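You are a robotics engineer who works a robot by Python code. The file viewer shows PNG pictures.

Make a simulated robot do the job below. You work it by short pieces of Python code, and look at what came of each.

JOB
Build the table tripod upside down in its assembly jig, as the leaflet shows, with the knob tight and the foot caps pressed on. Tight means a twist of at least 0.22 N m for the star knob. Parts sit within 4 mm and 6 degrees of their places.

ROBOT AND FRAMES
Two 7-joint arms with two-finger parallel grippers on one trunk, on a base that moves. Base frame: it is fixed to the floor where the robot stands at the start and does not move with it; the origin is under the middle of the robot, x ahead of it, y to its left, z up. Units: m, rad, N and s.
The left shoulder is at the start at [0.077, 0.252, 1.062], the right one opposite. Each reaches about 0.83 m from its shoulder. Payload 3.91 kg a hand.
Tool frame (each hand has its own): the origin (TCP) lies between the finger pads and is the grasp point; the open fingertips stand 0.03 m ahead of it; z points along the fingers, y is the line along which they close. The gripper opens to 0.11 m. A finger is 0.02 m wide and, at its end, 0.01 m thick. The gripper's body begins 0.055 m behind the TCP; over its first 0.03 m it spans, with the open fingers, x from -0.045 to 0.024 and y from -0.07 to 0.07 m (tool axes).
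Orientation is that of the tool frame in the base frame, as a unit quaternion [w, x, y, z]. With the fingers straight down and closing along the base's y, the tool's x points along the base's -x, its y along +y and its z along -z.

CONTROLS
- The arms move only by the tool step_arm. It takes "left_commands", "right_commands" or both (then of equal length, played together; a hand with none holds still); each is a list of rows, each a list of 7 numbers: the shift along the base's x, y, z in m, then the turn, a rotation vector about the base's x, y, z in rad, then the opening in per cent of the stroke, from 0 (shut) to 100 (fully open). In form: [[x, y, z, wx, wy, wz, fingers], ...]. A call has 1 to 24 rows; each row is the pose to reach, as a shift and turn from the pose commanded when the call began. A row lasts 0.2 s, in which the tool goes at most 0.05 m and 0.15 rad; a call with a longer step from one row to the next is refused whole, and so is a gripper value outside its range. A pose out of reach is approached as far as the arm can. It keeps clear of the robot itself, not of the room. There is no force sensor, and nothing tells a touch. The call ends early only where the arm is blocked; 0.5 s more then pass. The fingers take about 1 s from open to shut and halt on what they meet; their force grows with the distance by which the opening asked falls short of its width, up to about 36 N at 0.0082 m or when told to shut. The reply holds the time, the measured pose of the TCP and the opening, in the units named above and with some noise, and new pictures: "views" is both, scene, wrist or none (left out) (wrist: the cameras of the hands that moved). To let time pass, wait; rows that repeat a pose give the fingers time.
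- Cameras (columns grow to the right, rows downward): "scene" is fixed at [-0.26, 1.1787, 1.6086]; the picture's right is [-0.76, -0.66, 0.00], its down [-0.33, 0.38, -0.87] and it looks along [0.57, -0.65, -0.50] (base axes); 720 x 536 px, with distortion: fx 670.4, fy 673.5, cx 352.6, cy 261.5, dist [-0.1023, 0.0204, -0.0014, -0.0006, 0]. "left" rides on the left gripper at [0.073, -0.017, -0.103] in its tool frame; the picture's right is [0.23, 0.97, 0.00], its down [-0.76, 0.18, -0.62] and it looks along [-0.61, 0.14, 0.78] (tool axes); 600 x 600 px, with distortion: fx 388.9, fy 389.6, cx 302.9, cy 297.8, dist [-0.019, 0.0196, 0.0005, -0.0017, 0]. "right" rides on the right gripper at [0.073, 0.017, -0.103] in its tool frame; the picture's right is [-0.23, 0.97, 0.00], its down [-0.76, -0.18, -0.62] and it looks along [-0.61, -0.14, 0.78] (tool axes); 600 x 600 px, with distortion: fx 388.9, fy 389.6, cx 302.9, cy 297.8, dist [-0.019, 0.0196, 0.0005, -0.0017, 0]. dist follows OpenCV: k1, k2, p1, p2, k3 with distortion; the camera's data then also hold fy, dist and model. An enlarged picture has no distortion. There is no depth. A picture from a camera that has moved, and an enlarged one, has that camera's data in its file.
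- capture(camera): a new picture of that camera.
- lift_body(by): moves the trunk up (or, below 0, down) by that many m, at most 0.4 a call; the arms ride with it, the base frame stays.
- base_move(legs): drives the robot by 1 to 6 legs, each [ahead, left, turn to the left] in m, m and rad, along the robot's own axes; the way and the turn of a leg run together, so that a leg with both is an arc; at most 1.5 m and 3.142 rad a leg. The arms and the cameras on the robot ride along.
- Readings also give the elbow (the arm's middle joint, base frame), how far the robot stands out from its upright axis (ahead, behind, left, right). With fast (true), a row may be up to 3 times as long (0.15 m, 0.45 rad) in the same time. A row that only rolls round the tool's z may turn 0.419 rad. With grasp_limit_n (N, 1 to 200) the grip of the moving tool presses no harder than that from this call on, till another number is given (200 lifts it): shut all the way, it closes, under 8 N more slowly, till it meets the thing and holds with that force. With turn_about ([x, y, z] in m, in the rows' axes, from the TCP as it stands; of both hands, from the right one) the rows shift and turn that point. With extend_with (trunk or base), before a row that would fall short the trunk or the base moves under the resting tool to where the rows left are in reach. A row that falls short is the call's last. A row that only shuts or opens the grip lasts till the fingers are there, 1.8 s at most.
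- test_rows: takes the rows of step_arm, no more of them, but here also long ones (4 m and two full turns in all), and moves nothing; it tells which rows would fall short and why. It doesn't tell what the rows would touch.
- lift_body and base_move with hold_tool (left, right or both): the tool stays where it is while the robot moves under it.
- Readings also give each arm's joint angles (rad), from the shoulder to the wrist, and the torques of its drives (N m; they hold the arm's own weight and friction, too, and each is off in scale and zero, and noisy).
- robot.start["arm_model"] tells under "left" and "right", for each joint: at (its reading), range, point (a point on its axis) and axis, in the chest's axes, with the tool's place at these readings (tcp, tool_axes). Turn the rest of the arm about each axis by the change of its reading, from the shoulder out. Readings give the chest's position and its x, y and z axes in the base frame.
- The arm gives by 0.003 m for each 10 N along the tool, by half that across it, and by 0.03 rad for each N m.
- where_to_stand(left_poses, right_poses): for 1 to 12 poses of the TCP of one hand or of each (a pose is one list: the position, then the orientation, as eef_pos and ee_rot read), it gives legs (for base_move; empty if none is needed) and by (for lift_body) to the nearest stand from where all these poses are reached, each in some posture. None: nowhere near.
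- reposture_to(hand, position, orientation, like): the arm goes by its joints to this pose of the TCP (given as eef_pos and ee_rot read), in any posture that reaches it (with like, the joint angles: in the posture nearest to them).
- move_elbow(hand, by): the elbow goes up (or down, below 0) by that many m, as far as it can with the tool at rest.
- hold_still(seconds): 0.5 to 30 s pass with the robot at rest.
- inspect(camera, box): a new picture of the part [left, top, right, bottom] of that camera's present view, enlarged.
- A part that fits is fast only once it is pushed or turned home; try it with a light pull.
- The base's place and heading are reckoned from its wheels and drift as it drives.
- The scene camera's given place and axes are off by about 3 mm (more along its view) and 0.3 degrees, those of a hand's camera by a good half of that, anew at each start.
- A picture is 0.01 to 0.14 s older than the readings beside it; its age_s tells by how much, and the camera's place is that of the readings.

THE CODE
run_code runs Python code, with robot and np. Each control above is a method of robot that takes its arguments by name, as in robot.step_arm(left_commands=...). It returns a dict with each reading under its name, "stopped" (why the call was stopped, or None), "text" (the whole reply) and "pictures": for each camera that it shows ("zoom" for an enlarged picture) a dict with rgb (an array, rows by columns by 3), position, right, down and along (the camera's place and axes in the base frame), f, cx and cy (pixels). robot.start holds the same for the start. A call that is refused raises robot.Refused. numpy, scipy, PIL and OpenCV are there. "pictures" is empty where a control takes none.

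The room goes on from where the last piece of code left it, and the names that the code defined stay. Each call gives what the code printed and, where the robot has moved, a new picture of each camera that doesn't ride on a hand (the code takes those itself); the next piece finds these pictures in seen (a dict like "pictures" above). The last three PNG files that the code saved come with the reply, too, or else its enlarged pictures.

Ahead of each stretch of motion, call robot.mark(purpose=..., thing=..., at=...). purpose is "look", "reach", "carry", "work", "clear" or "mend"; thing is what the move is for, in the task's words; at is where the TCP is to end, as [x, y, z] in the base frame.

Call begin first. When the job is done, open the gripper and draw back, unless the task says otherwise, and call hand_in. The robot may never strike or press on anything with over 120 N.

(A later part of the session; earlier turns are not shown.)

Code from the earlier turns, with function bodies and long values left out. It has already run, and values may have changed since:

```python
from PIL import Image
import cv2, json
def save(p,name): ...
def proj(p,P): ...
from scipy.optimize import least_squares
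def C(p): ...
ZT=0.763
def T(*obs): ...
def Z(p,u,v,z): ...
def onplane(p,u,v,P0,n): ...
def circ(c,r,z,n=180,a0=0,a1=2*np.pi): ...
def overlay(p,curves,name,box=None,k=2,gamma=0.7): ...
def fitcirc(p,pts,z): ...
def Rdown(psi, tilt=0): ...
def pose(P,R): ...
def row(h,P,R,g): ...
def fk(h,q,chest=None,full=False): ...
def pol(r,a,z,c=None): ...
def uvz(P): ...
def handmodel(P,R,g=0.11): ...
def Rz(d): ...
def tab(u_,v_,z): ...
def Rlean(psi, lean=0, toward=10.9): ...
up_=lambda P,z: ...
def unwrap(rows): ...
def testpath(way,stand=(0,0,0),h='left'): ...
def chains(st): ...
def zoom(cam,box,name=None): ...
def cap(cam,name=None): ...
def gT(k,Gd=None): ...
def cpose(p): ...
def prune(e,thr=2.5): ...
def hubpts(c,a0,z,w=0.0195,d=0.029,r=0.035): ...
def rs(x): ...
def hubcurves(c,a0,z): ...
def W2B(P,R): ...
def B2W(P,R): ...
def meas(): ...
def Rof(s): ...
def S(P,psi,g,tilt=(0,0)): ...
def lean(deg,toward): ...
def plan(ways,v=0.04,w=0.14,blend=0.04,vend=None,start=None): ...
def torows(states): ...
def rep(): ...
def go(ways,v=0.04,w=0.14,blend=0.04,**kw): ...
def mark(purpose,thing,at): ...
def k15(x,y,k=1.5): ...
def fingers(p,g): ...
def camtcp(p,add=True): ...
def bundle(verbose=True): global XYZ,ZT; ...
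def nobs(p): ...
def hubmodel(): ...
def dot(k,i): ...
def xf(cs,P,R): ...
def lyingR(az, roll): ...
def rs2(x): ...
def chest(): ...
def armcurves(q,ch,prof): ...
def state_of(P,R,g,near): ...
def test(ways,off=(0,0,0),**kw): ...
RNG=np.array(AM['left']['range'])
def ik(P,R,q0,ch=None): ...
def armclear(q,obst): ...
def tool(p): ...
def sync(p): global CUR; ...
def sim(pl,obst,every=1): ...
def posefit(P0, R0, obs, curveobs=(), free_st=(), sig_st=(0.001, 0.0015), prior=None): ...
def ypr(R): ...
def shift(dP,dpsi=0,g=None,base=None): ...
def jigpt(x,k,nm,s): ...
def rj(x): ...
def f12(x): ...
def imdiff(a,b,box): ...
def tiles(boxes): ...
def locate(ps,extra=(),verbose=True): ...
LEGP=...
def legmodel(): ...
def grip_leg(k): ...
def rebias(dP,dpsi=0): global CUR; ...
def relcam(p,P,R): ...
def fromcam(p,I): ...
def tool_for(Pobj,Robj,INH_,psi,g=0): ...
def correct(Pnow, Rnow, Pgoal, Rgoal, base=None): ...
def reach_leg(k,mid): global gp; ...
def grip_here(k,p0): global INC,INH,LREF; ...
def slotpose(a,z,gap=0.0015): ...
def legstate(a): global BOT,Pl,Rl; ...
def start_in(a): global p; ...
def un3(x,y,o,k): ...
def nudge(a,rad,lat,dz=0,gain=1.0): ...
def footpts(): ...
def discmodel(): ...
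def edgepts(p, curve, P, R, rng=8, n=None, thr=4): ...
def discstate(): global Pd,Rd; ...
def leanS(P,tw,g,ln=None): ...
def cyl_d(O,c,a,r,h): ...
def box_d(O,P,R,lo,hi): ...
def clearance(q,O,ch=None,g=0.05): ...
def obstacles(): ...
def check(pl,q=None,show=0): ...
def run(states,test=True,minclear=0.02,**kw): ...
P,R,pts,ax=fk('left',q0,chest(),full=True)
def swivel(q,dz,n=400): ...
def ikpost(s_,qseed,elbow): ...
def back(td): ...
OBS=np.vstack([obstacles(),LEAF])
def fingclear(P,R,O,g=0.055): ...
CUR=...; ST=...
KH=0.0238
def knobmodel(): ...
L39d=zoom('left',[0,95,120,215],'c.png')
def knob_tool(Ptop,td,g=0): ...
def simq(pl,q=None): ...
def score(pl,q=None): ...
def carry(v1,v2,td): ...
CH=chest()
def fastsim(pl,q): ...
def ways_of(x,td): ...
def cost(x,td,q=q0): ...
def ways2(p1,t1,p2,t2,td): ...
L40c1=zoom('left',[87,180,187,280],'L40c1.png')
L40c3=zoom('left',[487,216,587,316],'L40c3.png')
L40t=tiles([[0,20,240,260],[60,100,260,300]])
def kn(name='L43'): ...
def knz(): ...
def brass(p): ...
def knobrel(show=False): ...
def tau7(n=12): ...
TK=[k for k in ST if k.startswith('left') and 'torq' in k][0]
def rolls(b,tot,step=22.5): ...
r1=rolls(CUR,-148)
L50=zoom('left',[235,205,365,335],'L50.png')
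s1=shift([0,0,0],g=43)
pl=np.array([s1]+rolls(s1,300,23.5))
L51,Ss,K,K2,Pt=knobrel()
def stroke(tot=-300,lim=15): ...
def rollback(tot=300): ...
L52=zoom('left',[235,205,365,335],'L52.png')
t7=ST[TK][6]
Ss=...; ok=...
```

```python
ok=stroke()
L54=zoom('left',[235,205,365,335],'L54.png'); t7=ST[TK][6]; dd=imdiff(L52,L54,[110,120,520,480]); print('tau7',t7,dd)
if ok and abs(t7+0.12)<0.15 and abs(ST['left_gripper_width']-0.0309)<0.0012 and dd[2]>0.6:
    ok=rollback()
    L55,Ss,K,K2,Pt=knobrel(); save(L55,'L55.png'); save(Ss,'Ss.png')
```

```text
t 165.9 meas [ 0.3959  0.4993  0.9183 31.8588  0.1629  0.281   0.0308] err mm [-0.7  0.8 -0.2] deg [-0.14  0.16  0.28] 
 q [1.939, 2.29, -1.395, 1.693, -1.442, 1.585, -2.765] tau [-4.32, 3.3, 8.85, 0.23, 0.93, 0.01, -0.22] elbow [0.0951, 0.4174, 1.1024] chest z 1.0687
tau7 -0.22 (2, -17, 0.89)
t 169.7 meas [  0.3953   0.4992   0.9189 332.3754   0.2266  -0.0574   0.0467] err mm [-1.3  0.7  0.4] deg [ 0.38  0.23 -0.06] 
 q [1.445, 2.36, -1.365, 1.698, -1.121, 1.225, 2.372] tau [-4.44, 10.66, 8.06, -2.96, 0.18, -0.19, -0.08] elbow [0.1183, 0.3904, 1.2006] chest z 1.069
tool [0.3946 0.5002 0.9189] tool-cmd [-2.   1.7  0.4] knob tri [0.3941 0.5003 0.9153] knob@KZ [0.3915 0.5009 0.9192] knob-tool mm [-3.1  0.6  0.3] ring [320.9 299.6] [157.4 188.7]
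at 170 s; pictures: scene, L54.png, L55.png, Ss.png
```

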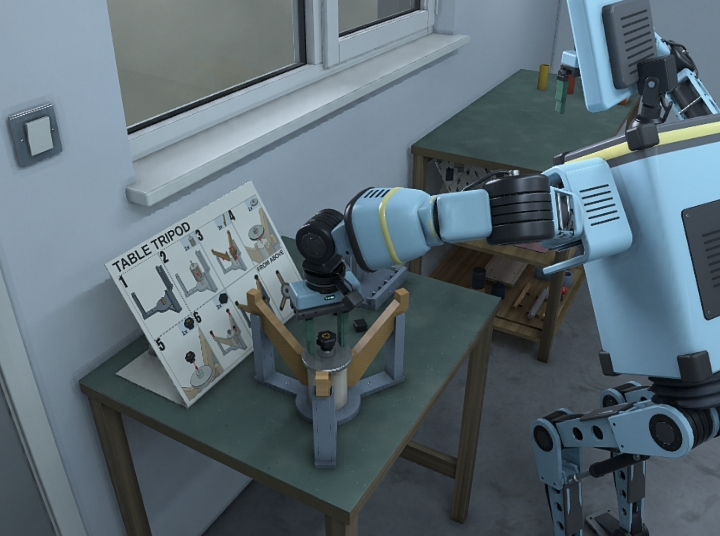

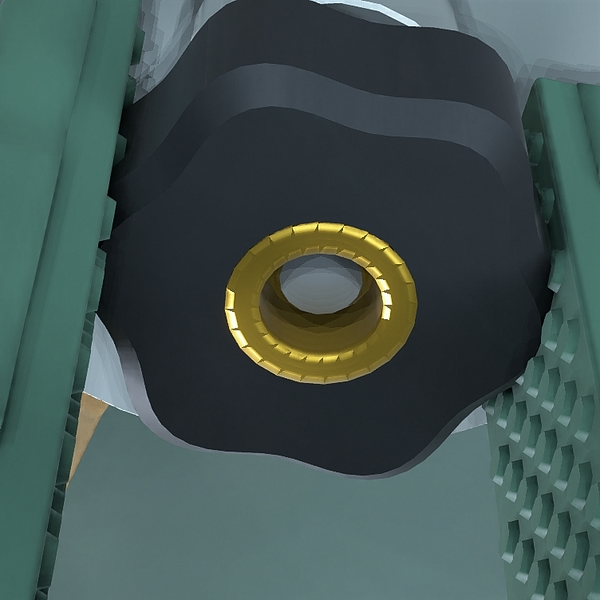

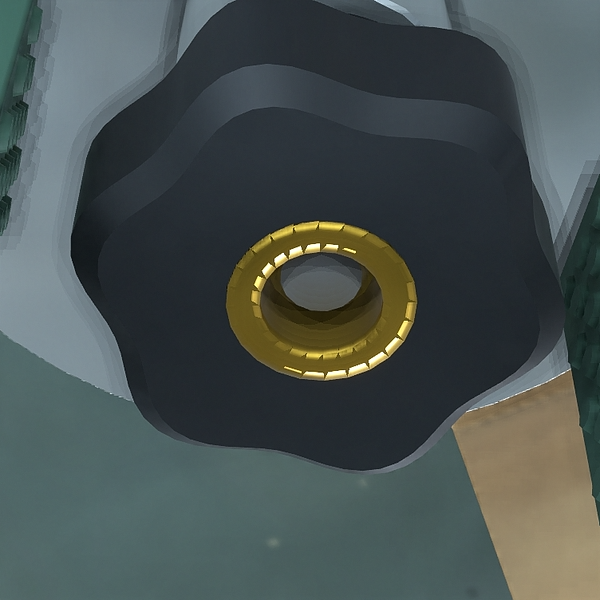

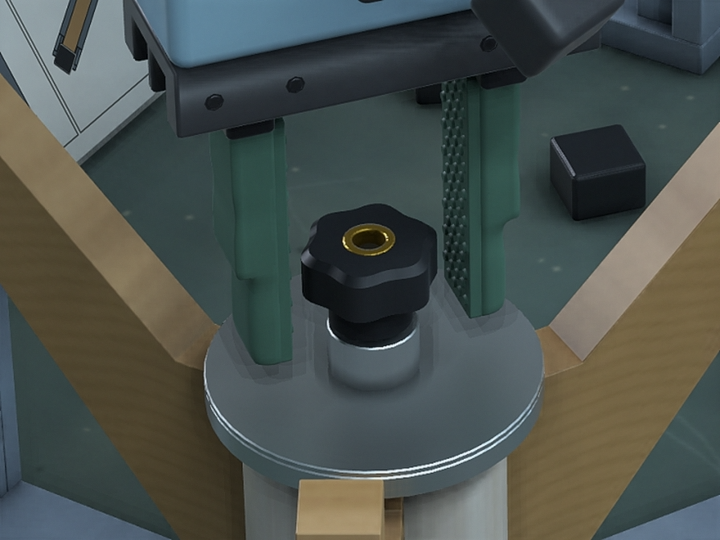

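```python
g1=zoom('scene',[312,330,344,362]); im=g1['rgb']; Image.fromarray(np.clip(255*(im/255.)**0.55,0,255).astype(np.uint8)).save('g1.png')
Kc=K[:2]
overlay(g1,[circ(Kc,0.011,K[2]-KH),circ([0.3937,0.5004],0.012,0.8906),circ(Kc,0.007,K[2])],'ov.png',k=1,gamma=0.55)
g2=zoom('left',[255,180,345,270]); im=g2['rgb']; Image.fromarray(np.clip(255*(im/255.)**0.55,0,255).astype(np.uint8)).save('g2.png')
```

```text
at 170 s; pictures: g1.png, ov.png, g2.png
```

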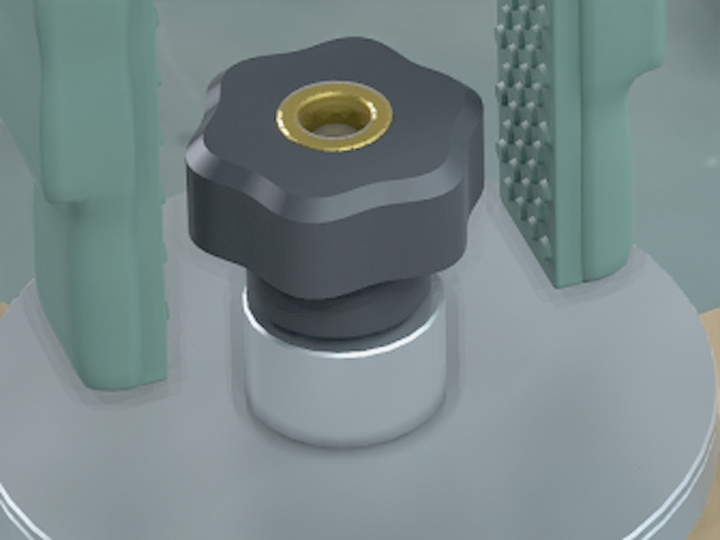

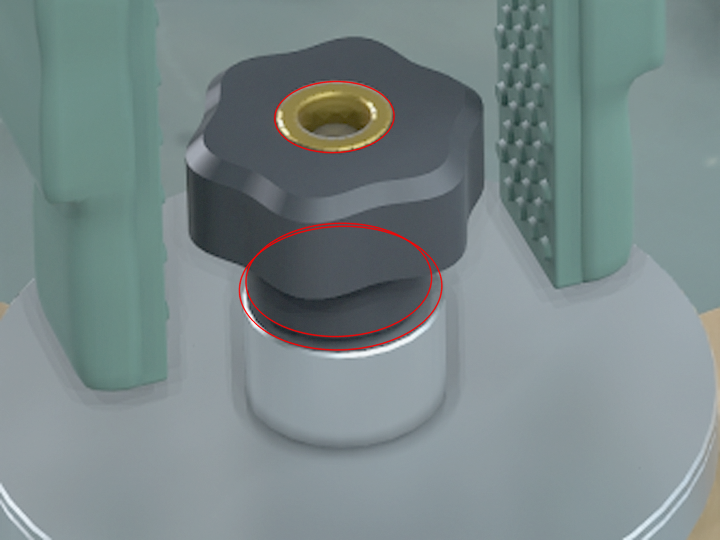

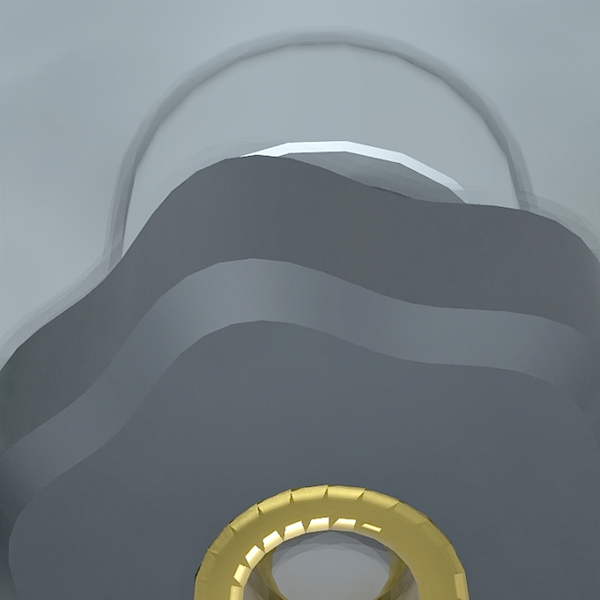

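```python
ok=stroke()
L56=zoom('left',[235,205,365,335],'L56.png'); t7=ST[TK][6]; dd=imdiff(L54,L56,[110,120,520,480]); print('tau7',t7,dd)
if ok and abs(t7+0.14)<0.17 and abs(ST['left_gripper_width']-0.0309)<0.0012 and dd[2]>0.6:
    ok=rollback()
    L57,Ss,K,K2,Pt=knobrel(); save(Ss,'Ss.png')
    g1=zoom('scene',[312,330,344,362]); im=g1['rgb']; Image.fromarray(np.clip(255*(im/255.)**0.55,0,255).astype(np.uint8)).save('g1.png')
```

```text
t 173.9 meas [ 0.3954  0.4995  0.9181 31.9689  0.304   0.2019  0.0309] err mm [-1.2  1.  -0.4] deg [-0.03  0.3   0.2 ] 
 q [1.939, 2.292, -1.4, 1.696, -1.443, 1.58, -2.766] tau [-4.88, 2.06, 9.27, 0.83, 1.04, -0.1, -0.14] elbow [0.0947, 0.4164, 1.0992] chest z 1.0694
tau7 -0.14 (-1, -2, 0.8)
t 177.6 meas [  0.3957   0.499    0.9182 332.4869   0.0873   0.3319   0.0469] err mm [-0.9  0.5 -0.3] deg [0.49 0.09 0.33] 
 q [1.461, 2.354, -1.365, 1.695, -1.131, 1.239, 2.381] tau [-4.79, 9.58, 8.62, -2.85, 0.15, -0.15, -0.14] elbow [0.1184, 0.3921, 1.196] chest z 1.0694
tool [0.3941 0.5007 0.918 ] tool-cmd [-2.5  2.2 -0.5] knob tri [0.3935 0.501  0.9149] knob@KZ [0.3905 0.5017 0.9192] knob-tool mm [-3.6  1.   1.2] ring [323.9 300.5] [157.8 187.9]
at 178 s; pictures: scene, L56.png, Ss.png, g1.png
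```

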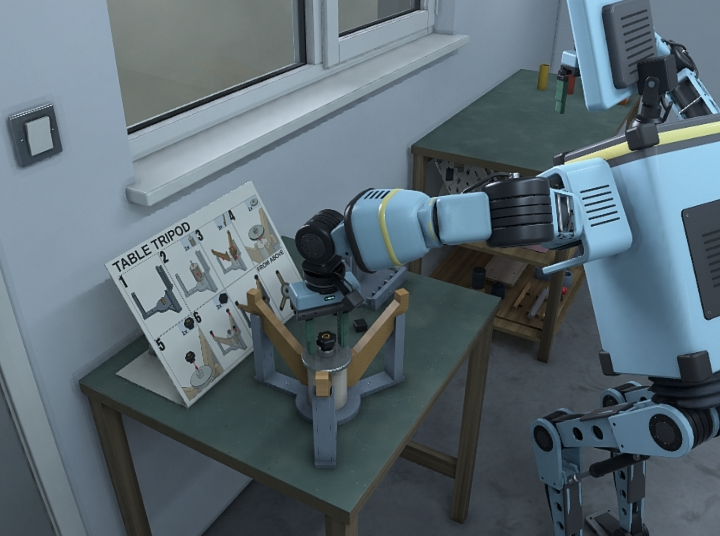

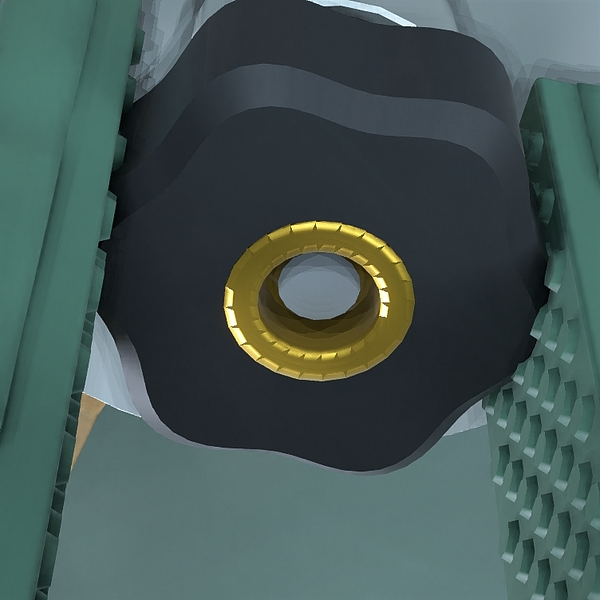

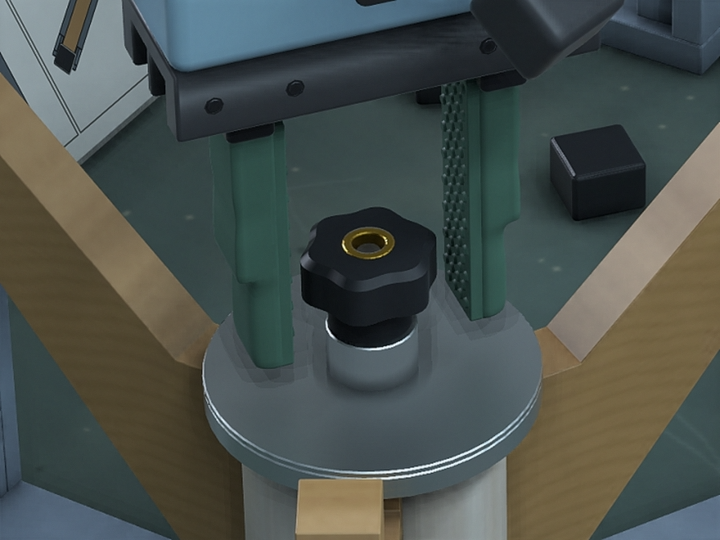

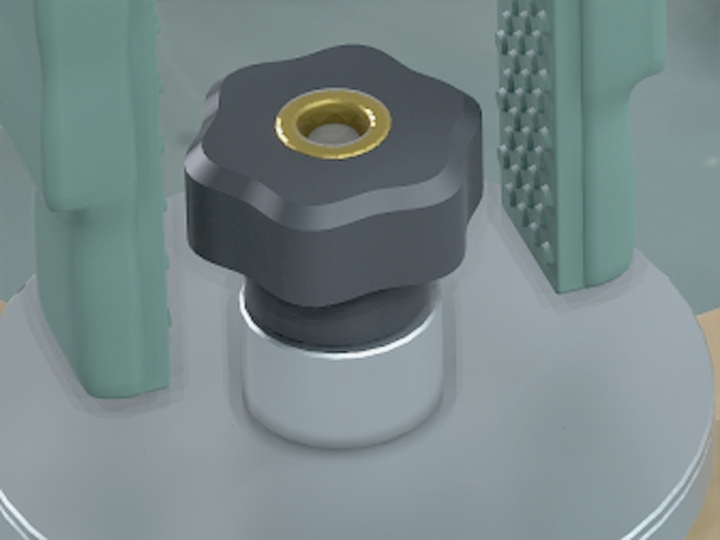

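```python
ok=stroke(-140)
Lr=zoom('left',[235,205,365,335]); tot=140
def tight_state():
    p=zoom('left',[235,205,365,335]); dd=imdiff(Lr,p,[110,120,520,480]); print('turned',tot,'tau7',ST[TK][6],'w',ST['left_gripper_width'],dd); return p,dd
p,dd=tight_state()
while ok and tot<300 and ST[TK][6]>-0.36 and dd[2]>0.5 and ST['left_gripper_width']<0.0321:
    ok=run([shift([0,0,0],-16),shift([0,0,0],-32)]); tot+=32
    p,dd=tight_state()
save(Lr,'Lr.png'); save(p,'L58.png'); Ss=zoom('scene',[295,300,355,380],'Ss.png')
```

```text
t 180.4 meas [  0.3944   0.5005   0.9168 191.9605  -0.1098  -0.0133   0.0311] err mm [-2.2  2.  -1.7] deg [-0.04 -0.11 -0.01] 
 q [1.766, 2.316, -1.388, 1.696, -1.335, 1.45, 0.0] tau [-3.61, 4.58, 10.5, -1.55, 0.36, -0.97, -0.17] elbow [0.0947, 0.4095, 1.138] chest z 1.0708
turned 140 tau7 -0.17 w 0.0311 (0, 0, 1.0)
t 181.2 meas [  0.3948   0.5005   0.9168 159.8613   0.2707   0.1828   0.0311] err mm [-1.8  2.  -1.7] deg [-0.14  0.27  0.18] 
 q [1.805, 2.311, -1.391, 1.696, -1.363, 1.478, -0.55] tau [-4.1, 3.5, 10.6, -0.56, 0.67, -0.88, -0.22] elbow [0.096, 0.4126, 1.1319] chest z 1.0713
turned 172 tau7 -0.22 w 0.0311 (0, 0, 0.77)
t 181.9 meas [  0.3942   0.5013   0.9183 128.2228   0.0547   0.1011   0.0311] err mm [-2.4  2.8 -0.2] deg [0.22 0.05 0.1 ] 
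 q [1.859, 2.302, -1.391, 1.693, -1.391, 1.522, -1.1] tau [-4.32, 2.6, 10.68, -0.31, 0.83, -0.46, -0.26] elbow [0.0975, 0.413, 1.1181] chest z 1.0686
turned 204 tau7 -0.26 w 0.0311 (0, 1, 0.65)
t 182.7 meas [ 0.395   0.5012  0.9187 96.4533  0.0724  0.2453  0.0312] err mm [-1.6  2.7  0.2] deg [0.45 0.07 0.25] 
 q [1.897, 2.295, -1.398, 1.693, -1.417, 1.548, -1.648] tau [-4.16, 1.69, 10.2, 1.08, 1.36, -0.06, -0.4] elbow [0.0941, 0.4117, 1.1133] chest z 1.0713
turned 236 tau7 -0.4 w 0.0312 (0, 2, 0.42)
at 183 s; pictures: scene, Lr.png, L58.png, Ss.png
```

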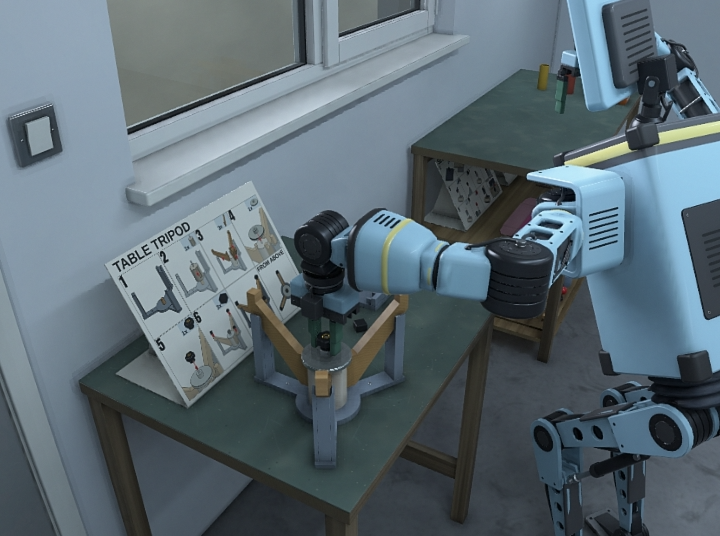

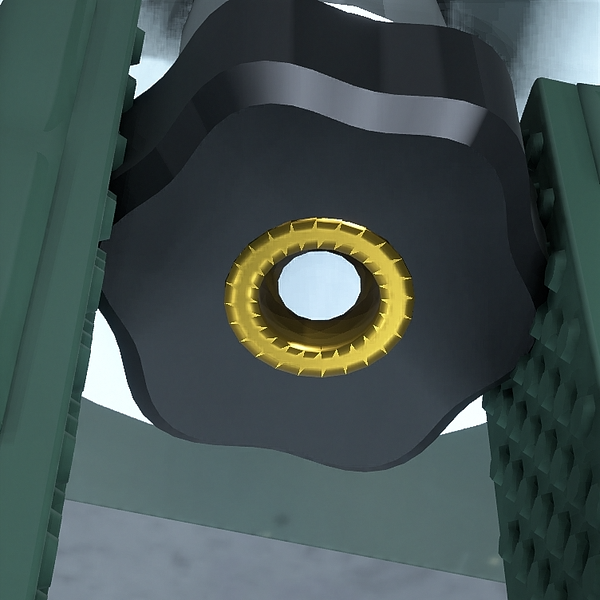

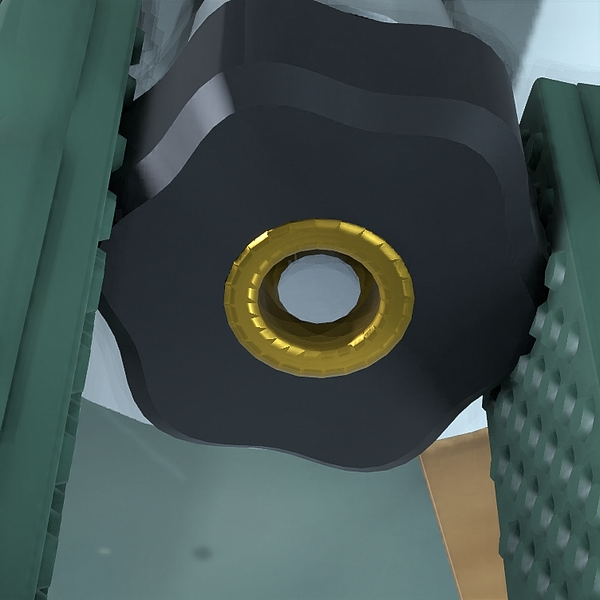

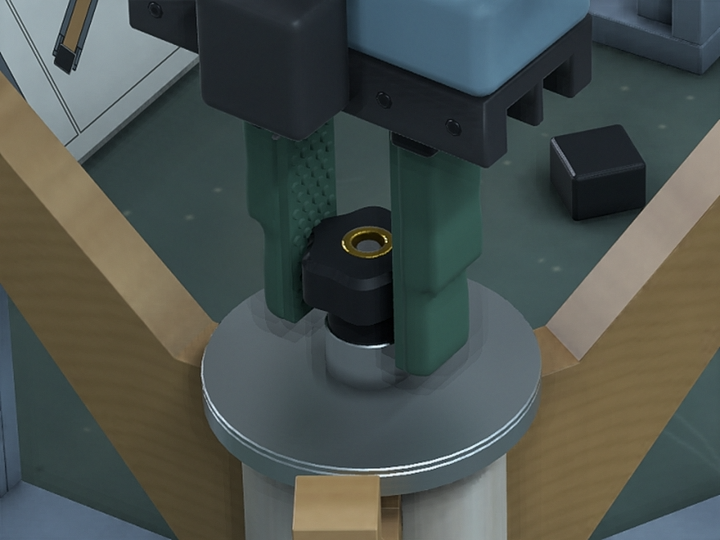

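```python
Lr=p
for i in range(3):
    ok=run([shift([0,0,0],-7),shift([0,0,0],-14)]); tot+=14
    p,dd=tight_state()
    if not ok or ST[TK][6]<-0.52 or ST['left_gripper_width']>0.0321: break
save(p,'L59.png'); Ss=zoom('scene',[295,300,355,380],'Ss.png')
```

```text
t 183.5 meas [ 0.3952  0.5011  0.9186 82.5878  0.0042 -0.0018  0.0312] err mm [-1.4  2.6  0.1] deg [ 0.59  0.   -0.  ] 
 q [1.899, 2.295, -1.398, 1.691, -1.417, 1.546, -1.888] tau [-4.91, 2.08, 9.7, 0.86, 0.88, -0.07, -0.51] elbow [0.0957, 0.4136, 1.1104] chest z 1.0713
turned 250 tau7 -0.51 w 0.0312 (0, 1, 0.91)
t 184.2 meas [ 0.3954  0.5009  0.9185 69.1953  0.0341  0.1575  0.0312] err mm [-1.2  2.4 -0. ] deg [1.2  0.03 0.16] 
 q [1.922, 2.292, -1.398, 1.689, -1.431, 1.566, -2.122] tau [-4.57, 1.1, 10.08, 0.56, 0.68, -0.64, -0.62] elbow [0.0943, 0.4175, 1.1078] chest z 1.0705
turned 264 tau7 -0.62 w 0.0312 (0, 2, 0.73)
at 184 s; pictures: scene, L59.png, Ss.png
```

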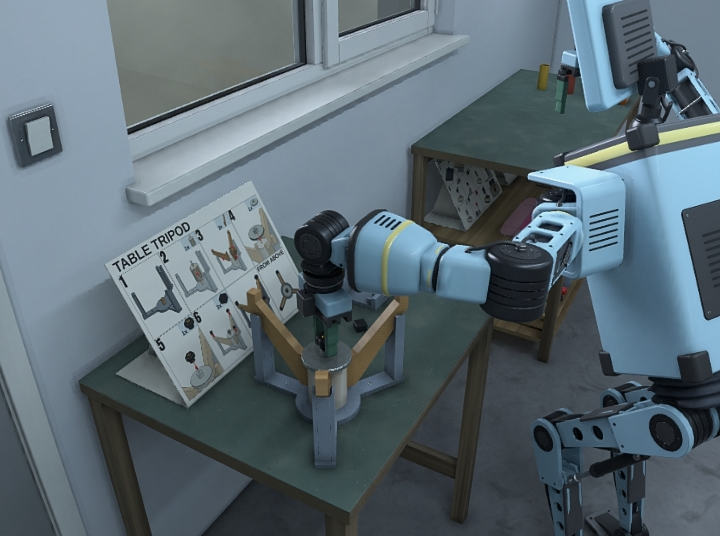

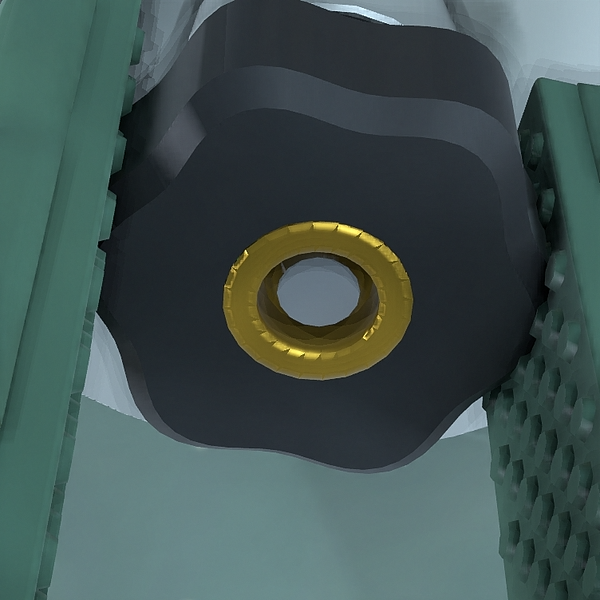

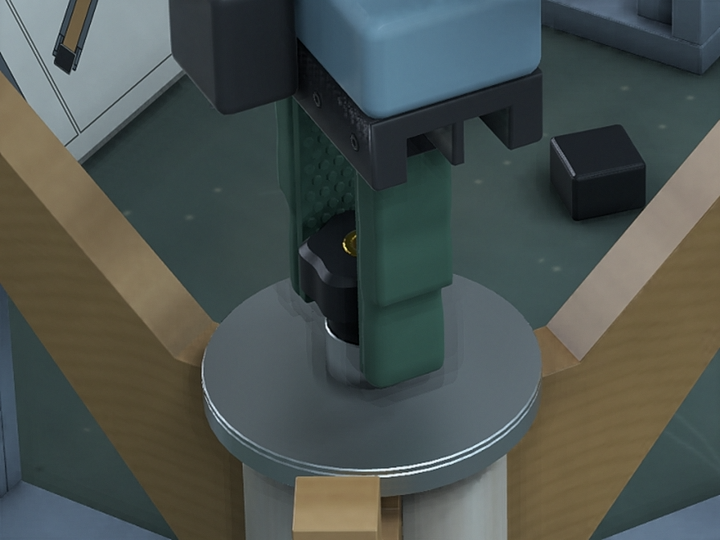

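```python
print(LEGP)
Sc=zoom('scene',[280,275,370,385])
def h2(x,y): return ((x+0.5)/2-0.5,(y+0.5)/2-0.5)
def capfit(obs,x0,wh=None):
    # obs: (pic,(sx,sy,top),u,v)
    def f(x):
        w,h=wh if wh else x[3:5]
        return np.concatenate([(proj(C(p),np.array([x[0],x[1],ZT])+Rz(x[2])@np.array([c[0]*w/2,c[1]*w/2,c[2]*h]))[0]-[a,b])/p['f']*1000 for p,c,a,b in obs])
    s=least_squares(f,list(x0)+([] if wh else [0.023,0.02]),x_scale=[.001,.001,1]+([] if wh else [.001,.001])); print(s.x.round(4),s.fun.round(1)); return s.x
def corner_of(p,a,b,x0,top):
    P=Z(p,a,b,ZT+0.02*top); d=Rz(-x0[2])@(P-[x0[0],x0[1],0]); return (np.sign(d[0]),np.sign(d[1]),top)
def mk(x0,lst): return [(p,corner_of(p,a,b,x0,t),a,b) for p,a,b,t in lst]
locate(L40t)
x1=[0.4997,0.281,60]
o1=mk(x1,[(L40c1,250,175,1),(L40c1,410,258,1),(L40c1,331,417,1),(L40c1,164,331,1),(L40c1,442,277,0),(L40c1,362,425,0),(Sc,*h2(995,441),1),(Sc,*h2(1101,425),1),(Sc,*h2(1137,485),1),(Sc,*h2(1029,502),1),(Sc,*h2(1031,566),0),(Sc,*h2(997,503),0)])
CAP1=capfit(o1,x1)
x2=[0.573,0.269,40]
o2=mk(x2,[(Sc,*h2(905,272),1),(Sc,*h2(910,332),1),(Sc,*h2(798,336),1),(Sc,*h2(803,396),0),(Sc,*h2(911,391),0)])
CAP2=capfit(o2,x2,tuple(CAP1[3:5]))
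x3=[0.867,0.236,-4]
o3=mk(x3,[(L40c3,275,222,1),(L40c3,410,235,1),(L40c3,395,387,1),(L40c3,263,377,1),(L40c3,203,231,0),(L40c3,192,378,0),(L39d,117,90,1),(L39d,378,228,1),(L39d,243,478,1),(L39d,455,300,0),(L39d,333,517,0)])
CAP3=capfit(o3,x3)
def capmodel(w=0.023,h=0.02):
    sq=np.array([[1,1],[1,-1],[-1,-1],[-1,1],[1,1]])*w/2
    return [np.c_[sq,np.full(5,0)],np.c_[sq,np.full(5,-h)]]+[np.array([[*s,0],[*s,-h]]) for s in sq[:4]]
print(uvz(np.array([*CAP3[:2],0.78])))
```

```text
[[ 0.     -0.0842]
 [ 0.0222 -0.0842]
 [ 0.1343  0.0485]
 [ 0.1343  0.082 ]
 [ 0.116   0.082 ]
 [ 0.116   0.0642]
 [ 0.0277 -0.013 ]
 [ 0.011  -0.013 ]
 [ 0.011   0.    ]
 [ 0.      0.    ]
 [ 0.     -0.0842]]
located: n 30 + 0 rms 0.34 corr mm [-0.5 -0.7 -0.9] sd [0.42 0.46 0.39] 
 tool [   0.6121    0.2357    0.9905 -103.1895   36.0086   -8.3695    0.    ] cmd [ 0.3966  0.4985  0.9185 68.      0.      0.      0.    ]
[ 0.5023  0.2827 59.9001  0.0243  0.0172] [-0.9 -0.2  1.1  0.9 -0.3 -0.8  0.2 -0.1 -0.4  0.4  0.4  0.  -0.1  0.4
 -0.3 -0.4 -0.1 -0.3  0.3  0.4 -0.1  0.5 -0.4  0.7]
[ 0.5794  0.2662 44.0773] [-0.  -0.1 -0.1 -0.2  0.5 -0.3 -0.1  0.2 -0.2  0.4]
[ 0.8728  0.2374 -6.7055  0.0234  0.0169] [-1.1  2.4 -2.6  2.  -1.9 -1.3 -1.6 -1.7 -1.4  1.6 -2.1 -1.6 -2.1 -2.7
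  0.8  1.9 -0.4 -3.5  2.2 -0.1  1.1  0.3]
[0.902  0.0681 0.78  ]
at 184 s; pictures: 984_zoom.png
```

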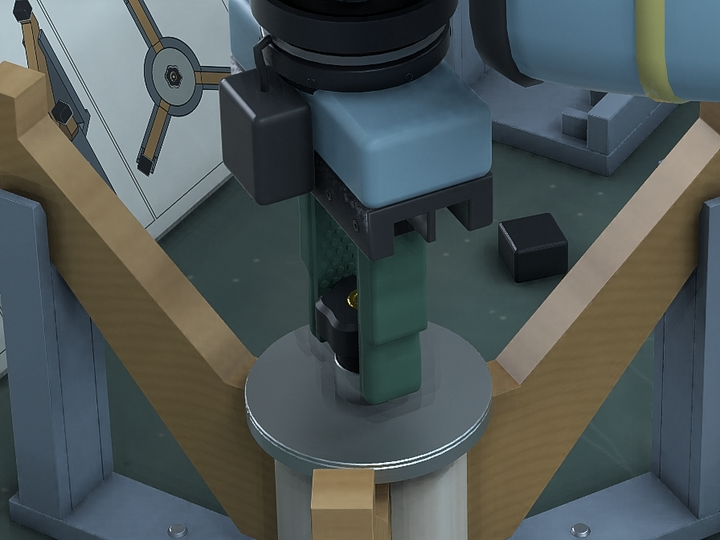

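```python
CAPW,CAPH=0.024,0.0173
ZG=ZT+0.004+0.03
FEET={a:pol(0.155,a,0.956,np.array([0.3938,0.5008])) for a in (11,131,251)}
print(FEET)
def pr(sc): print({k:np.round(v,3).tolist() for k,v in sc.items()})
def tocap(c,psi,start,zup):
    return [S([c[0]-0.02*0,c[1],zup],psi,48),S([c[0],c[1],0.84],psi,48)]
st0=shift([0,0,0],g=48)
for psi in (60,150,240):
    w=[shift([0,0,0.055],base=st0,dpsi=min(15,(psi-68)*0.1)),S([0.485,0.36,0.975],68+(psi-68)*0.7,48),S([*CAP1[:2],0.88],psi,48),S([*CAP1[:2],ZG],psi,48)]
    pl=plan(w,start=st0); sc=score(pl); print(psi); pr(sc); q1=sc['qend']
    for a,ps in [(251,71),(251,161),(251,251),(131,131),(131,221),(131,311)]:
        if abs(ps-psi)>100: continue
        F=FEET[a]; w2=[S([*CAP1[:2],0.90],psi,0),S([*(0.55*CAP1[:2]+0.45*F[:2]),1.03],(psi+ps)/2,0),S([*F[:2],1.02],ps,0),S([*F[:2],0.976],ps,0)]
        pl2=plan(w2,start=pl[-1]); print('   ->',a,ps,end=' '); pr(score(pl2,q1))
```

```text
{11: array([0.546 , 0.5304, 0.956 ]), 131: array([0.2921, 0.6178, 0.956 ]), 251: array([0.3433, 0.3542, 0.956 ])}
60
{'n': 12, 'e': 0.0, 'clr': 0.026, 'el': 1.092, 'fc': 0.036, 'lim': 0.272, 'dq': 0.105, 'q6': 1.215, 'qend': [1.677, 1.861, -1.463, 2.028, -1.603, 1.215, -1.512], 'elend': 1.092}
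   -> 251 71 {'n': 11, 'e': 0.0, 'clr': 0.037, 'el': 1.095, 'fc': -0.01, 'lim': 0.12, 'dq': 0.122, 'q6': 1.275, 'qend': [2.036, 2.446, -1.174, 2.248, -1.298, 1.777, -1.654], 'elend': 1.095}
   -> 131 131 {'n': 16, 'e': 0.0, 'clr': 0.037, 'el': 1.095, 'fc': -0.01, 'lim': 0.175, 'dq': 0.131, 'q6': 1.275, 'qend': [1.9, 2.381, -1.311, 1.275, -1.433, 1.71, -1.527], 'elend': 1.119}
150
{'n': 14, 'e': 0.0, 'clr': 0.032, 'el': 1.103, 'fc': 0.036, 'lim': 0.272, 'dq': 0.22, 'q6': 1.175, 'qend': [1.551, 1.867, -1.367, 2.028, -1.582, 1.175, 0.06], 'elend': 1.103}
   -> 251 71 {'n': 15, 'e': 0.0, 'clr': 0.042, 'el': 1.082, 'fc': -0.01, 'lim': 0.106, 'dq': 0.171, 'q6': 1.231, 'qend': [2.092, 2.428, -1.184, 2.248, -1.314, 1.824, -1.641], 'elend': 1.082}
   -> 251 161 {'n': 11, 'e': 0.0, 'clr': 0.042, 'el': 1.107, 'fc': -0.002, 'lim': 0.085, 'dq': 0.118, 'q6': 1.232, 'qend': [1.93, 2.481, -1.158, 2.248, -1.264, 1.685, -0.11], 'elend': 1.122}
   -> 131 131 {'n': 16, 'e': 0.0, 'clr': 0.042, 'el': 1.107, 'fc': -0.01, 'lim': 0.177, 'dq': 0.157, 'q6': 1.232, 'qend': [1.914, 2.379, -1.305, 1.275, -1.448, 1.722, -1.525], 'elend': 1.116}
   -> 131 221 {'n': 16, 'e': 0.0, 'clr': 0.042, 'el': 1.107, 'fc': -0.002, 'lim': 0.144, 'dq': 0.132, 'q6': 1.232, 'qend': [1.802, 2.399, -1.349, 1.275, -1.334, 1.633, 0.03], 'elend': 1.14}
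240
{'n': 25, 'e': 0.0, 'clr': 0.037, 'el': 1.111, 'fc': 0.031, 'lim': 0.271, 'dq': 0.183, 'q6': 1.116, 'qend': [1.372, 1.881, -1.236, 2.028, -1.549, 1.116, 1.63], 'elend': 1.119}
   -> 251 161 {'n': 15, 'e': 0.0, 'clr': 0.046, 'el': 1.11, 'fc': -0.002, 'lim': 0.101, 'dq': 0.168, 'q6': 1.166, 'qend': [1.978, 2.465, -1.165, 2.248, -1.28, 1.727, -0.098], 'elend': 1.11}
   -> 251 251 {'n': 11, 'e': 0.0, 'clr': 0.046, 'el': 1.124, 'fc': -0.01, 'lim': 0.031, 'dq': 0.113, 'q6': 1.168, 'qend': [1.787, 2.532, -1.145, 2.247, -1.213, 1.558, 1.417], 'elend': 1.159}
   -> 131 221 {'n': 16, 'e': 0.0, 'clr': 0.046, 'el': 1.124, 'fc': -0.002, 'lim': 0.141, 'dq': 0.152, 'q6': 1.167, 'qend': [1.82, 2.396, -1.342, 1.275, -1.352, 1.647, 0.033], 'elend': 1.136}
   -> 131 311 {'n': 16, 'e': 0.0, 'clr': 0.046, 'el': 1.124, 'fc': -0.01, 'lim': 0.102, 'dq': 0.132, 'q6': 1.167, 'qend': [1.673, 2.417, -1.403, 1.274, -1.199, 1.532, 1.568], 'elend': 1.167}
at 184 s; pictures: none, as the robot has not moved
```

```python
psi=150
w=[shift([0,0,0.06],base=st0,dpsi=10),S([0.485,0.37,0.985],125,48),S([*CAP1[:2],0.88],psi,48),S([*CAP1[:2],ZG],psi,48)]
pl=plan(w,start=st0); print(check(pl,show=1)[:2])
import matplotlib; matplotlib.use('Agg'); import matplotlib.pyplot as plt
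fig,ax=plt.subplots(1,1,figsize=(9,9)); O_=OBS[OBS[:,2]>0.765]; sc_=ax.scatter(O_[:,0],O_[:,1],c=O_[:,2],s=5); plt.colorbar(sc_); ax.set_aspect('equal'); ax.grid()
for c in (CAP1,CAP2,CAP3): ax.plot(c[0],c[1],'rx')
ax.plot(pl[:,0],pl[:,1],'k.-'); plt.savefig('obs.png',dpi=90)
```

```text
[0.397 0.498 0.94 ] [ 1.9   2.29 -1.33  1.69 -1.41  1.61 -2.07] 0.0 0.08 hand [0.1  0.41 1.11]
[0.401 0.492 0.972] [ 1.86  2.28 -1.23  1.68 -1.38  1.68 -1.92] 0.0 0.096 hand [0.11 0.41 1.12]
[0.414 0.473 0.98 ] [ 1.84  2.26 -1.19  1.71 -1.36  1.69 -1.72] 0.0 0.096 hand [0.11 0.41 1.13]
[0.429 0.452 0.981] [ 1.81  2.23 -1.16  1.75 -1.35  1.68 -1.5 ] 0.0 0.095 hand [0.13 0.42 1.13]
[0.444 0.43  0.982] [ 1.78  2.2  -1.12  1.78 -1.34  1.68 -1.29] 0.0 0.088 hand [0.14 0.42 1.13]
[0.459 0.408 0.983] [ 1.75  2.15 -1.08  1.81 -1.33  1.68 -1.08] 0.0 0.091 hand [0.15 0.42 1.13]
[0.474 0.386 0.984] [ 1.72  2.11 -1.04  1.83 -1.32  1.68 -0.86] 0.0 0.094 hand [0.17 0.42 1.13]
[0.485 0.362 0.972] [ 1.69  2.07 -1.03  1.88 -1.33  1.64 -0.65] 0.0 0.094 hand [0.18 0.42 1.13]
[0.492 0.336 0.944] [ 1.67  2.04 -1.07  1.95 -1.35  1.57 -0.43] 0.0 0.094 hand [0.19 0.42 1.13]
[0.497 0.311 0.914] [ 1.64  2.   -1.12  2.01 -1.39  1.49 -0.22] 0.0 0.094 forearm [0.21 0.42 1.12]
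[0.501 0.29  0.881] [ 1.61  1.95 -1.17  2.05 -1.45  1.4  -0.04] 0.0 0.075 forearm [0.22 0.42 1.12]
[0.502 0.283 0.842] [ 1.58  1.91 -1.26  2.05 -1.51  1.3   0.04] 0.0 0.055 forearm [0.24 0.42 1.11]
[0.502 0.283 0.81 ] [ 1.55  1.89 -1.32  2.04 -1.56  1.21  0.05] 0.0 0.04 forearm [0.24 0.41 1.11]
[0.502 0.283 0.794] [ 1.54  1.87 -1.36  2.03 -1.58  1.17  0.06] 0.0 0.032 forearm [0.25 0.41 1.1 ]
((0.032, 'forearm', 13, array([0.25, 0.41, 1.1 ])), 0.0)
Traceback (most recent call last):
  File "code133", line 4, in <module>
    import matplotlib; matplotlib.use('Agg'); import matplotlib.pyplot as plt
    ^^^^^^^^^^^^^^^^^
ModuleNotFoundError: No module named 'matplotlib'
at 184 s; pictures: none, as the robot has not moved
```

```python
qn=np.array(ST['left_joint angles'])
def seq(q,legs,start):
    for nm,w in legs:
        pl=plan(w,start=start); o=simq(pl,q); Q=np.array([x[0] for x in o]); wc=check(pl,q)[0]
        print(f'{nm:8s} n{len(pl)} e{max(x[1] for x in o):.3f} clr{wc[:3]} el{min(x[3] for x in o):.2f} lim{np.minimum(Q-RNG[:,0],RNG[:,1]-Q).min():.2f} dq{np.abs(np.diff(Q,axis=0)).max():.2f} q',Q[-1].round(2),fk('left',Q[-1],CH,full=True)[2][3].round(2))
        q=Q[-1]; start=pl[-1]
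    return q,start
def capS(c,z,psi,g=48): return S([c[0],c[1],z],psi,g)
for up_ in (0,0.08,0.14):
  for p1,pf1,p2,pf2 in [(150,161,224,191),(240,251,224,191),(150,161,134,191)]:
    q=swivel(qn,up_)[-1] if up_ else qn
    print('elbow +',up_,p1,pf1,p2,pf2)
    F=FEET
    legs=[('to cap1',[shift([0,0,0.06],base=st0,dpsi=10),S([0.485,0.37,0.985],68+(p1-68)*0.7,48),capS(CAP1,0.88,p1),capS(CAP1,ZG,p1)]),
          ('right',[capS(CAP1,0.90,p1),S([0.44,0.31,1.03],pf1,0),capS(F[251],1.02,pf1),capS(F[251],0.976,pf1)]),
          ('to cap2',[capS(F[251],1.03,pf1),S([0.5,0.29,1.0],(pf1+p2)/2,0),capS(CAP2,0.88,p2),capS(CAP2,ZG,p2)]),
          ('far',[capS(CAP2,0.90,p2),S([0.555,0.42,1.03],(p2+pf2)/2,0),capS(F[11],1.02,pf2),capS(F[11],0.976,pf2)])]
    seq(q,legs,st0)
```

```text
elbow + 0 150 161 224 191
to cap1  n14 e0.000 clr(0.032, 'forearm', 13) el1.10 lim0.27 dq0.22 q [ 1.54  1.87 -1.36  2.03 -1.58  1.17  0.06] [0.25 0.41 1.1 ]
right    n11 e0.000 clr(0.042, 'forearm', 0) el1.11 lim0.09 dq0.12 q [ 1.93  2.48 -1.16  2.25 -1.27  1.69 -0.11] [0.04 0.39 1.12]
to cap2  n13 e0.000 clr(0.001, 'hand', 12) el1.07 lim0.09 dq0.19 q [ 1.26  1.65 -0.98  1.78 -1.57  1.28  1.32] [0.31 0.39 1.07]
far      n13 e0.000 clr(0.005, 'hand', 0) el1.08 lim0.15 dq0.23 q [ 1.45  1.82 -0.81  1.03 -1.48  1.73 -0.13] [0.27 0.41 1.11]
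elbow + 0 240 251 224 191
to cap1  n25 e0.000 clr(0.038, 'forearm', 24) el1.11 lim0.27 dq0.19 q [ 1.35  1.88 -1.22  2.03 -1.54  1.11  1.63] [0.26 0.41 1.12]
right    n11 e0.000 clr(0.047, 'forearm', 0) el1.13 lim0.03 dq0.11 q [ 1.79  2.53 -1.15  2.25 -1.21  1.56  1.42] [0.04 0.38 1.16]
to cap2  n13 e0.000 clr(0.001, 'hand', 12) el1.07 lim0.03 dq0.11 q [ 1.24  1.65 -0.96  1.78 -1.57  1.28  1.32] [0.31 0.39 1.07]
far      n13 e0.000 clr(0.005, 'hand', 0) el1.08 lim0.16 dq0.23 q [ 1.43  1.83 -0.8   1.03 -1.47  1.72 -0.13] [0.27 0.41 1.12]
elbow + 0 150 161 134 191
to cap1  n14 e0.000 clr(0.032, 'forearm', 13) el1.10 lim0.27 dq0.22 q [ 1.54  1.87 -1.36  2.03 -1.58  1.17  0.06] [0.25 0.41 1.1 ]
right    n11 e0.000 clr(0.042, 'forearm', 0) el1.11 lim0.09 dq0.12 q [ 1.93  2.48 -1.16  2.25 -1.27  1.69 -0.11] [0.04 0.39 1.12]
to cap2  n13 e0.000 clr(0.02, 'hand', 12) el1.07 lim0.09 dq0.12 q [ 1.45  1.64 -1.16  1.78 -1.58  1.3  -0.25] [0.31 0.4  1.07]
far      n13 e0.000 clr(0.034, 'hand', 0) el1.07 lim0.06 dq0.14 q [ 1.62  1.78 -0.88  1.03 -1.58  1.79 -0.13] [0.27 0.41 1.1 ]
elbow + 0.08 150 161 224 191
to cap1  n14 e0.000 clr(0.034, 'hand', 13) el1.20 lim0.18 dq0.22 q [ 0.6   2.09 -0.78  2.03 -1.29  0.74 -0.01] [0.3  0.36 1.21]
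right    n11 e0.000 clr(0.05, 'hand', 0) el1.18 lim0.00 dq0.24 q [ 1.71  2.56 -1.14  2.25 -1.18  1.49 -0.18] [0.04 0.37 1.18]
to cap2  n13 e0.000 clr(0.001, 'hand', 12) el1.10 lim0.00 dq0.19 q [ 0.72  1.72 -0.52  1.78 -1.5   1.19  1.31] [0.32 0.39 1.1 ]
far      n13 e0.000 clr(0.005, 'hand', 0) el1.11 lim0.35 dq0.22 q [ 1.11  1.93 -0.75  1.03 -1.22  1.58 -0.16] [0.27 0.4  1.15]
elbow + 0.08 240 251 224 191
to cap1  n25 e0.000 clr(0.062, 'hand', 24) el1.20 lim0.03 dq0.16 q [ 0.13  2.41 -0.72  2.03 -0.55  0.35  1.01] [0.37 0.26 1.26]
right    n11 e0.000 clr(0.062, 'hand', 0) el1.18 lim0.00 dq0.24 q [ 1.71  2.56 -1.14  2.25 -1.18  1.49  1.39] [0.04 0.37 1.18]
to cap2  n13 e0.000 clr(0.001, 'hand', 12) el1.08 lim0.00 dq0.11 q [ 1.13  1.66 -0.86  1.78 -1.56  1.27  1.32] [0.31 0.39 1.08]
far      n13 e0.000 clr(0.005, 'hand', 0) el1.08 lim0.22 dq0.23 q [ 1.33  1.85 -0.77  1.03 -1.4   1.68 -0.13] [0.27 0.41 1.13]
elbow + 0.08 150 161 134 191
to cap1  n14 e0.000 clr(0.034, 'hand', 13) el1.20 lim0.18 dq0.22 q [ 0.6   2.09 -0.78  2.03 -1.29  0.74 -0.01] [0.3  0.36 1.21]
right    n11 e0.000 clr(0.05, 'hand', 0) el1.18 lim0.00 dq0.24 q [ 1.71  2.56 -1.14  2.25 -1.18  1.49 -0.18] [0.04 0.37 1.18]
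to cap2  n13 e0.000 clr(0.02, 'hand', 12) el1.08 lim0.00 dq0.11 q [ 1.13  1.66 -0.86  1.78 -1.56  1.27 -0.25] [0.31 0.39 1.08]
far      n13 e0.000 clr(0.034, 'hand', 0) el1.08 lim0.26 dq0.14 q [ 1.25  1.88 -0.76  1.03 -1.34  1.65 -0.14] [0.27 0.4  1.14]
elbow + 0.14 150 161 224 191
to cap1  n14 e0.000 clr(0.034, 'hand', 13) el1.26 lim0.00 dq0.19 q [ 0.12  2.43 -0.72  2.03 -0.49  0.34 -0.61] [0.38 0.26 1.26]
right    n11 e0.000 clr(0.05, 'hand', 0) el1.18 lim0.00 dq0.24 q [ 1.71  2.56 -1.14  2.25 -1.18  1.49 -0.18] [0.04 0.37 1.18]
to cap2  n13 e0.000 clr(0.001, 'hand', 12) el1.10 lim0.00 dq0.19 q [ 0.72  1.72 -0.52  1.78 -1.5   1.19  1.31] [0.32 0.39 1.1 ]
far      n13 e0.000 clr(0.005, 'hand', 0) el1.11 lim0.35 dq0.22 q [ 1.11  1.93 -0.75  1.03 -1.22  1.58 -0.16] [0.27 0.4  1.15]
elbow + 0.14 240 251 224 191
to cap1  n25 e0.001 clr(0.062, 'hand', 24) el1.26 lim0.00 dq0.17 q [ 0.1   2.44 -0.72  2.03 -0.43  0.33  0.91] [0.38 0.25 1.27]
right    n11 e0.000 clr(0.062, 'hand', 0) el1.18 lim0.00 dq0.24 q [ 1.71  2.56 -1.14  2.25 -1.18  1.49  1.39] [0.04 0.37 1.18]
to cap2  n13 e0.000 clr(0.001, 'hand', 12) el1.08 lim0.00 dq0.11 q [ 1.13  1.66 -0.86  1.78 -1.56  1.27  1.32] [0.31 0.39 1.08]
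far      n13 e0.000 clr(0.005, 'hand', 0) el1.08 lim0.22 dq0.23 q [ 1.33  1.85 -0.77  1.03 -1.4   1.68 -0.13] [0.27 0.41 1.13]
elbow + 0.14 150 161 134 191
to cap1  n14 e0.000 clr(0.034, 'hand', 13) el1.26 lim0.00 dq0.19 q [ 0.12  2.43 -0.72  2.03 -0.49  0.34 -0.61] [0.38 0.26 1.26]
right    n11 e0.000 clr(0.05, 'hand', 0) el1.18 lim0.00 dq0.24 q [ 1.71  2.56 -1.14  2.25 -1.18  1.49 -0.18] [0.04 0.37 1.18]
to cap2  n13 e0.000 clr(0.02, 'hand', 12) el1.08 lim0.00 dq0.11 q [ 1.13  1.66 -0.86  1.78 -1.56  1.27 -0.25] [0.31 0.39 1.08]
far      n13 e0.000 clr(0.034, 'hand', 0) el1.08 lim0.26 dq0.14 q [ 1.25  1.88 -0.76  1.03 -1.34  1.65 -0.14] [0.27 0.4  1.14]
at 184 s; pictures: none, as the robot has not moved
```

```python
def topmap(paths=(),name='obs.png',hands=()):
    im=np.full((900,900,3),255,np.uint8); f=lambda P:(int((0.75-P[1])*1000),int((1.05-P[0])*1000))
    for P in OBS[np.argsort(OBS[:,2])]:
        if P[2]>0.765:
            t=(P[2]-0.76)/0.33; cv2.circle(im,f(P),2,(int(255*t),int(200*(1-abs(2*t-1))),int(255*(1-t))),-1)
    for c in (CAP1,CAP2,CAP3): cv2.polylines(im,[np.array([f(np.array([*c[:2],0])+Rz(c[2])@q_) for q_ in capmodel()[0]])],True,(0,0,0),1)
    for pl in paths: cv2.polylines(im,[np.array([f(s_) for s_ in pl])],False,(0,0,0),1)
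    for s_ in hands:
        R=Rof(s_)
        for lo_,hi_ in [([-.024,-.062,-.112],[.024,.062,-.056]),([-.046,-.02,-.1],[-.02,.02,-.054]),([.06,-.036,-.132],[.1,.002,-.092])]:
            pts=np.array([s_[:3]+R@np.array([a,b,c]) for a in (lo_[0],hi_[0]) for b in (lo_[1],hi_[1]) for c in (lo_[2],hi_[2])])
            cv2.polylines(im,[cv2.convexHull(np.array([f(p_) for p_ in pts]))],True,(200,0,200),1)
    Image.fromarray(im).save(name)
qs=np.array([0.6,2.09,-0.78,2.03,-1.29,0.74,-0.01])
for psi in (44,134,224,314):
    for ln in (-10,0,10,20):
        s_=S([*CAP2[:2],ZG],psi,48,lean(ln,psi-180)); q,e=ik(s_[:3],Rof(s_),qs+[0,0,0,0,0,0,np.radians(psi-150)]); c=clearance(q,OBS); print(psi,ln,round(e,4),round(c[0],3),c[1],round(fingclear(s_[:3],Rof(s_),OBS,0.05),3),end=' | ')
    print()
topmap(hands=[S([*CAP2[:2],ZG],134,48),S([*CAP1[:2],ZG],150,48)])
```

```text
44 -10 0.0 -0.004 hand 0.025 | 44 0 0.0 0.001 hand 0.027 | 44 10 0.0 0.009 hand 0.033 | 44 20 0.0 -0.024 elbow 0.036 | 
134 -10 0.0 0.009 hand 0.041 | 134 0 0.0 0.02 hand 0.039 | 134 10 0.0 0.034 hand 0.036 | 134 20 0.0 0.049 hand 0.035 | 
224 -10 0.0 0.009 hand 0.033 | 224 0 0.0 0.001 hand 0.027 | 224 10 0.0 -0.004 hand 0.025 | 224 20 0.0 -0.004 hand 0.026 | 
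314 -10 0.0 0.024 hand 0.036 | 314 0 0.0 0.013 hand 0.039 | 314 10 0.0 0.005 hand 0.041 | 314 20 0.0 -0.004 hand 0.036 |
at 184 s; pictures: obs.png
```

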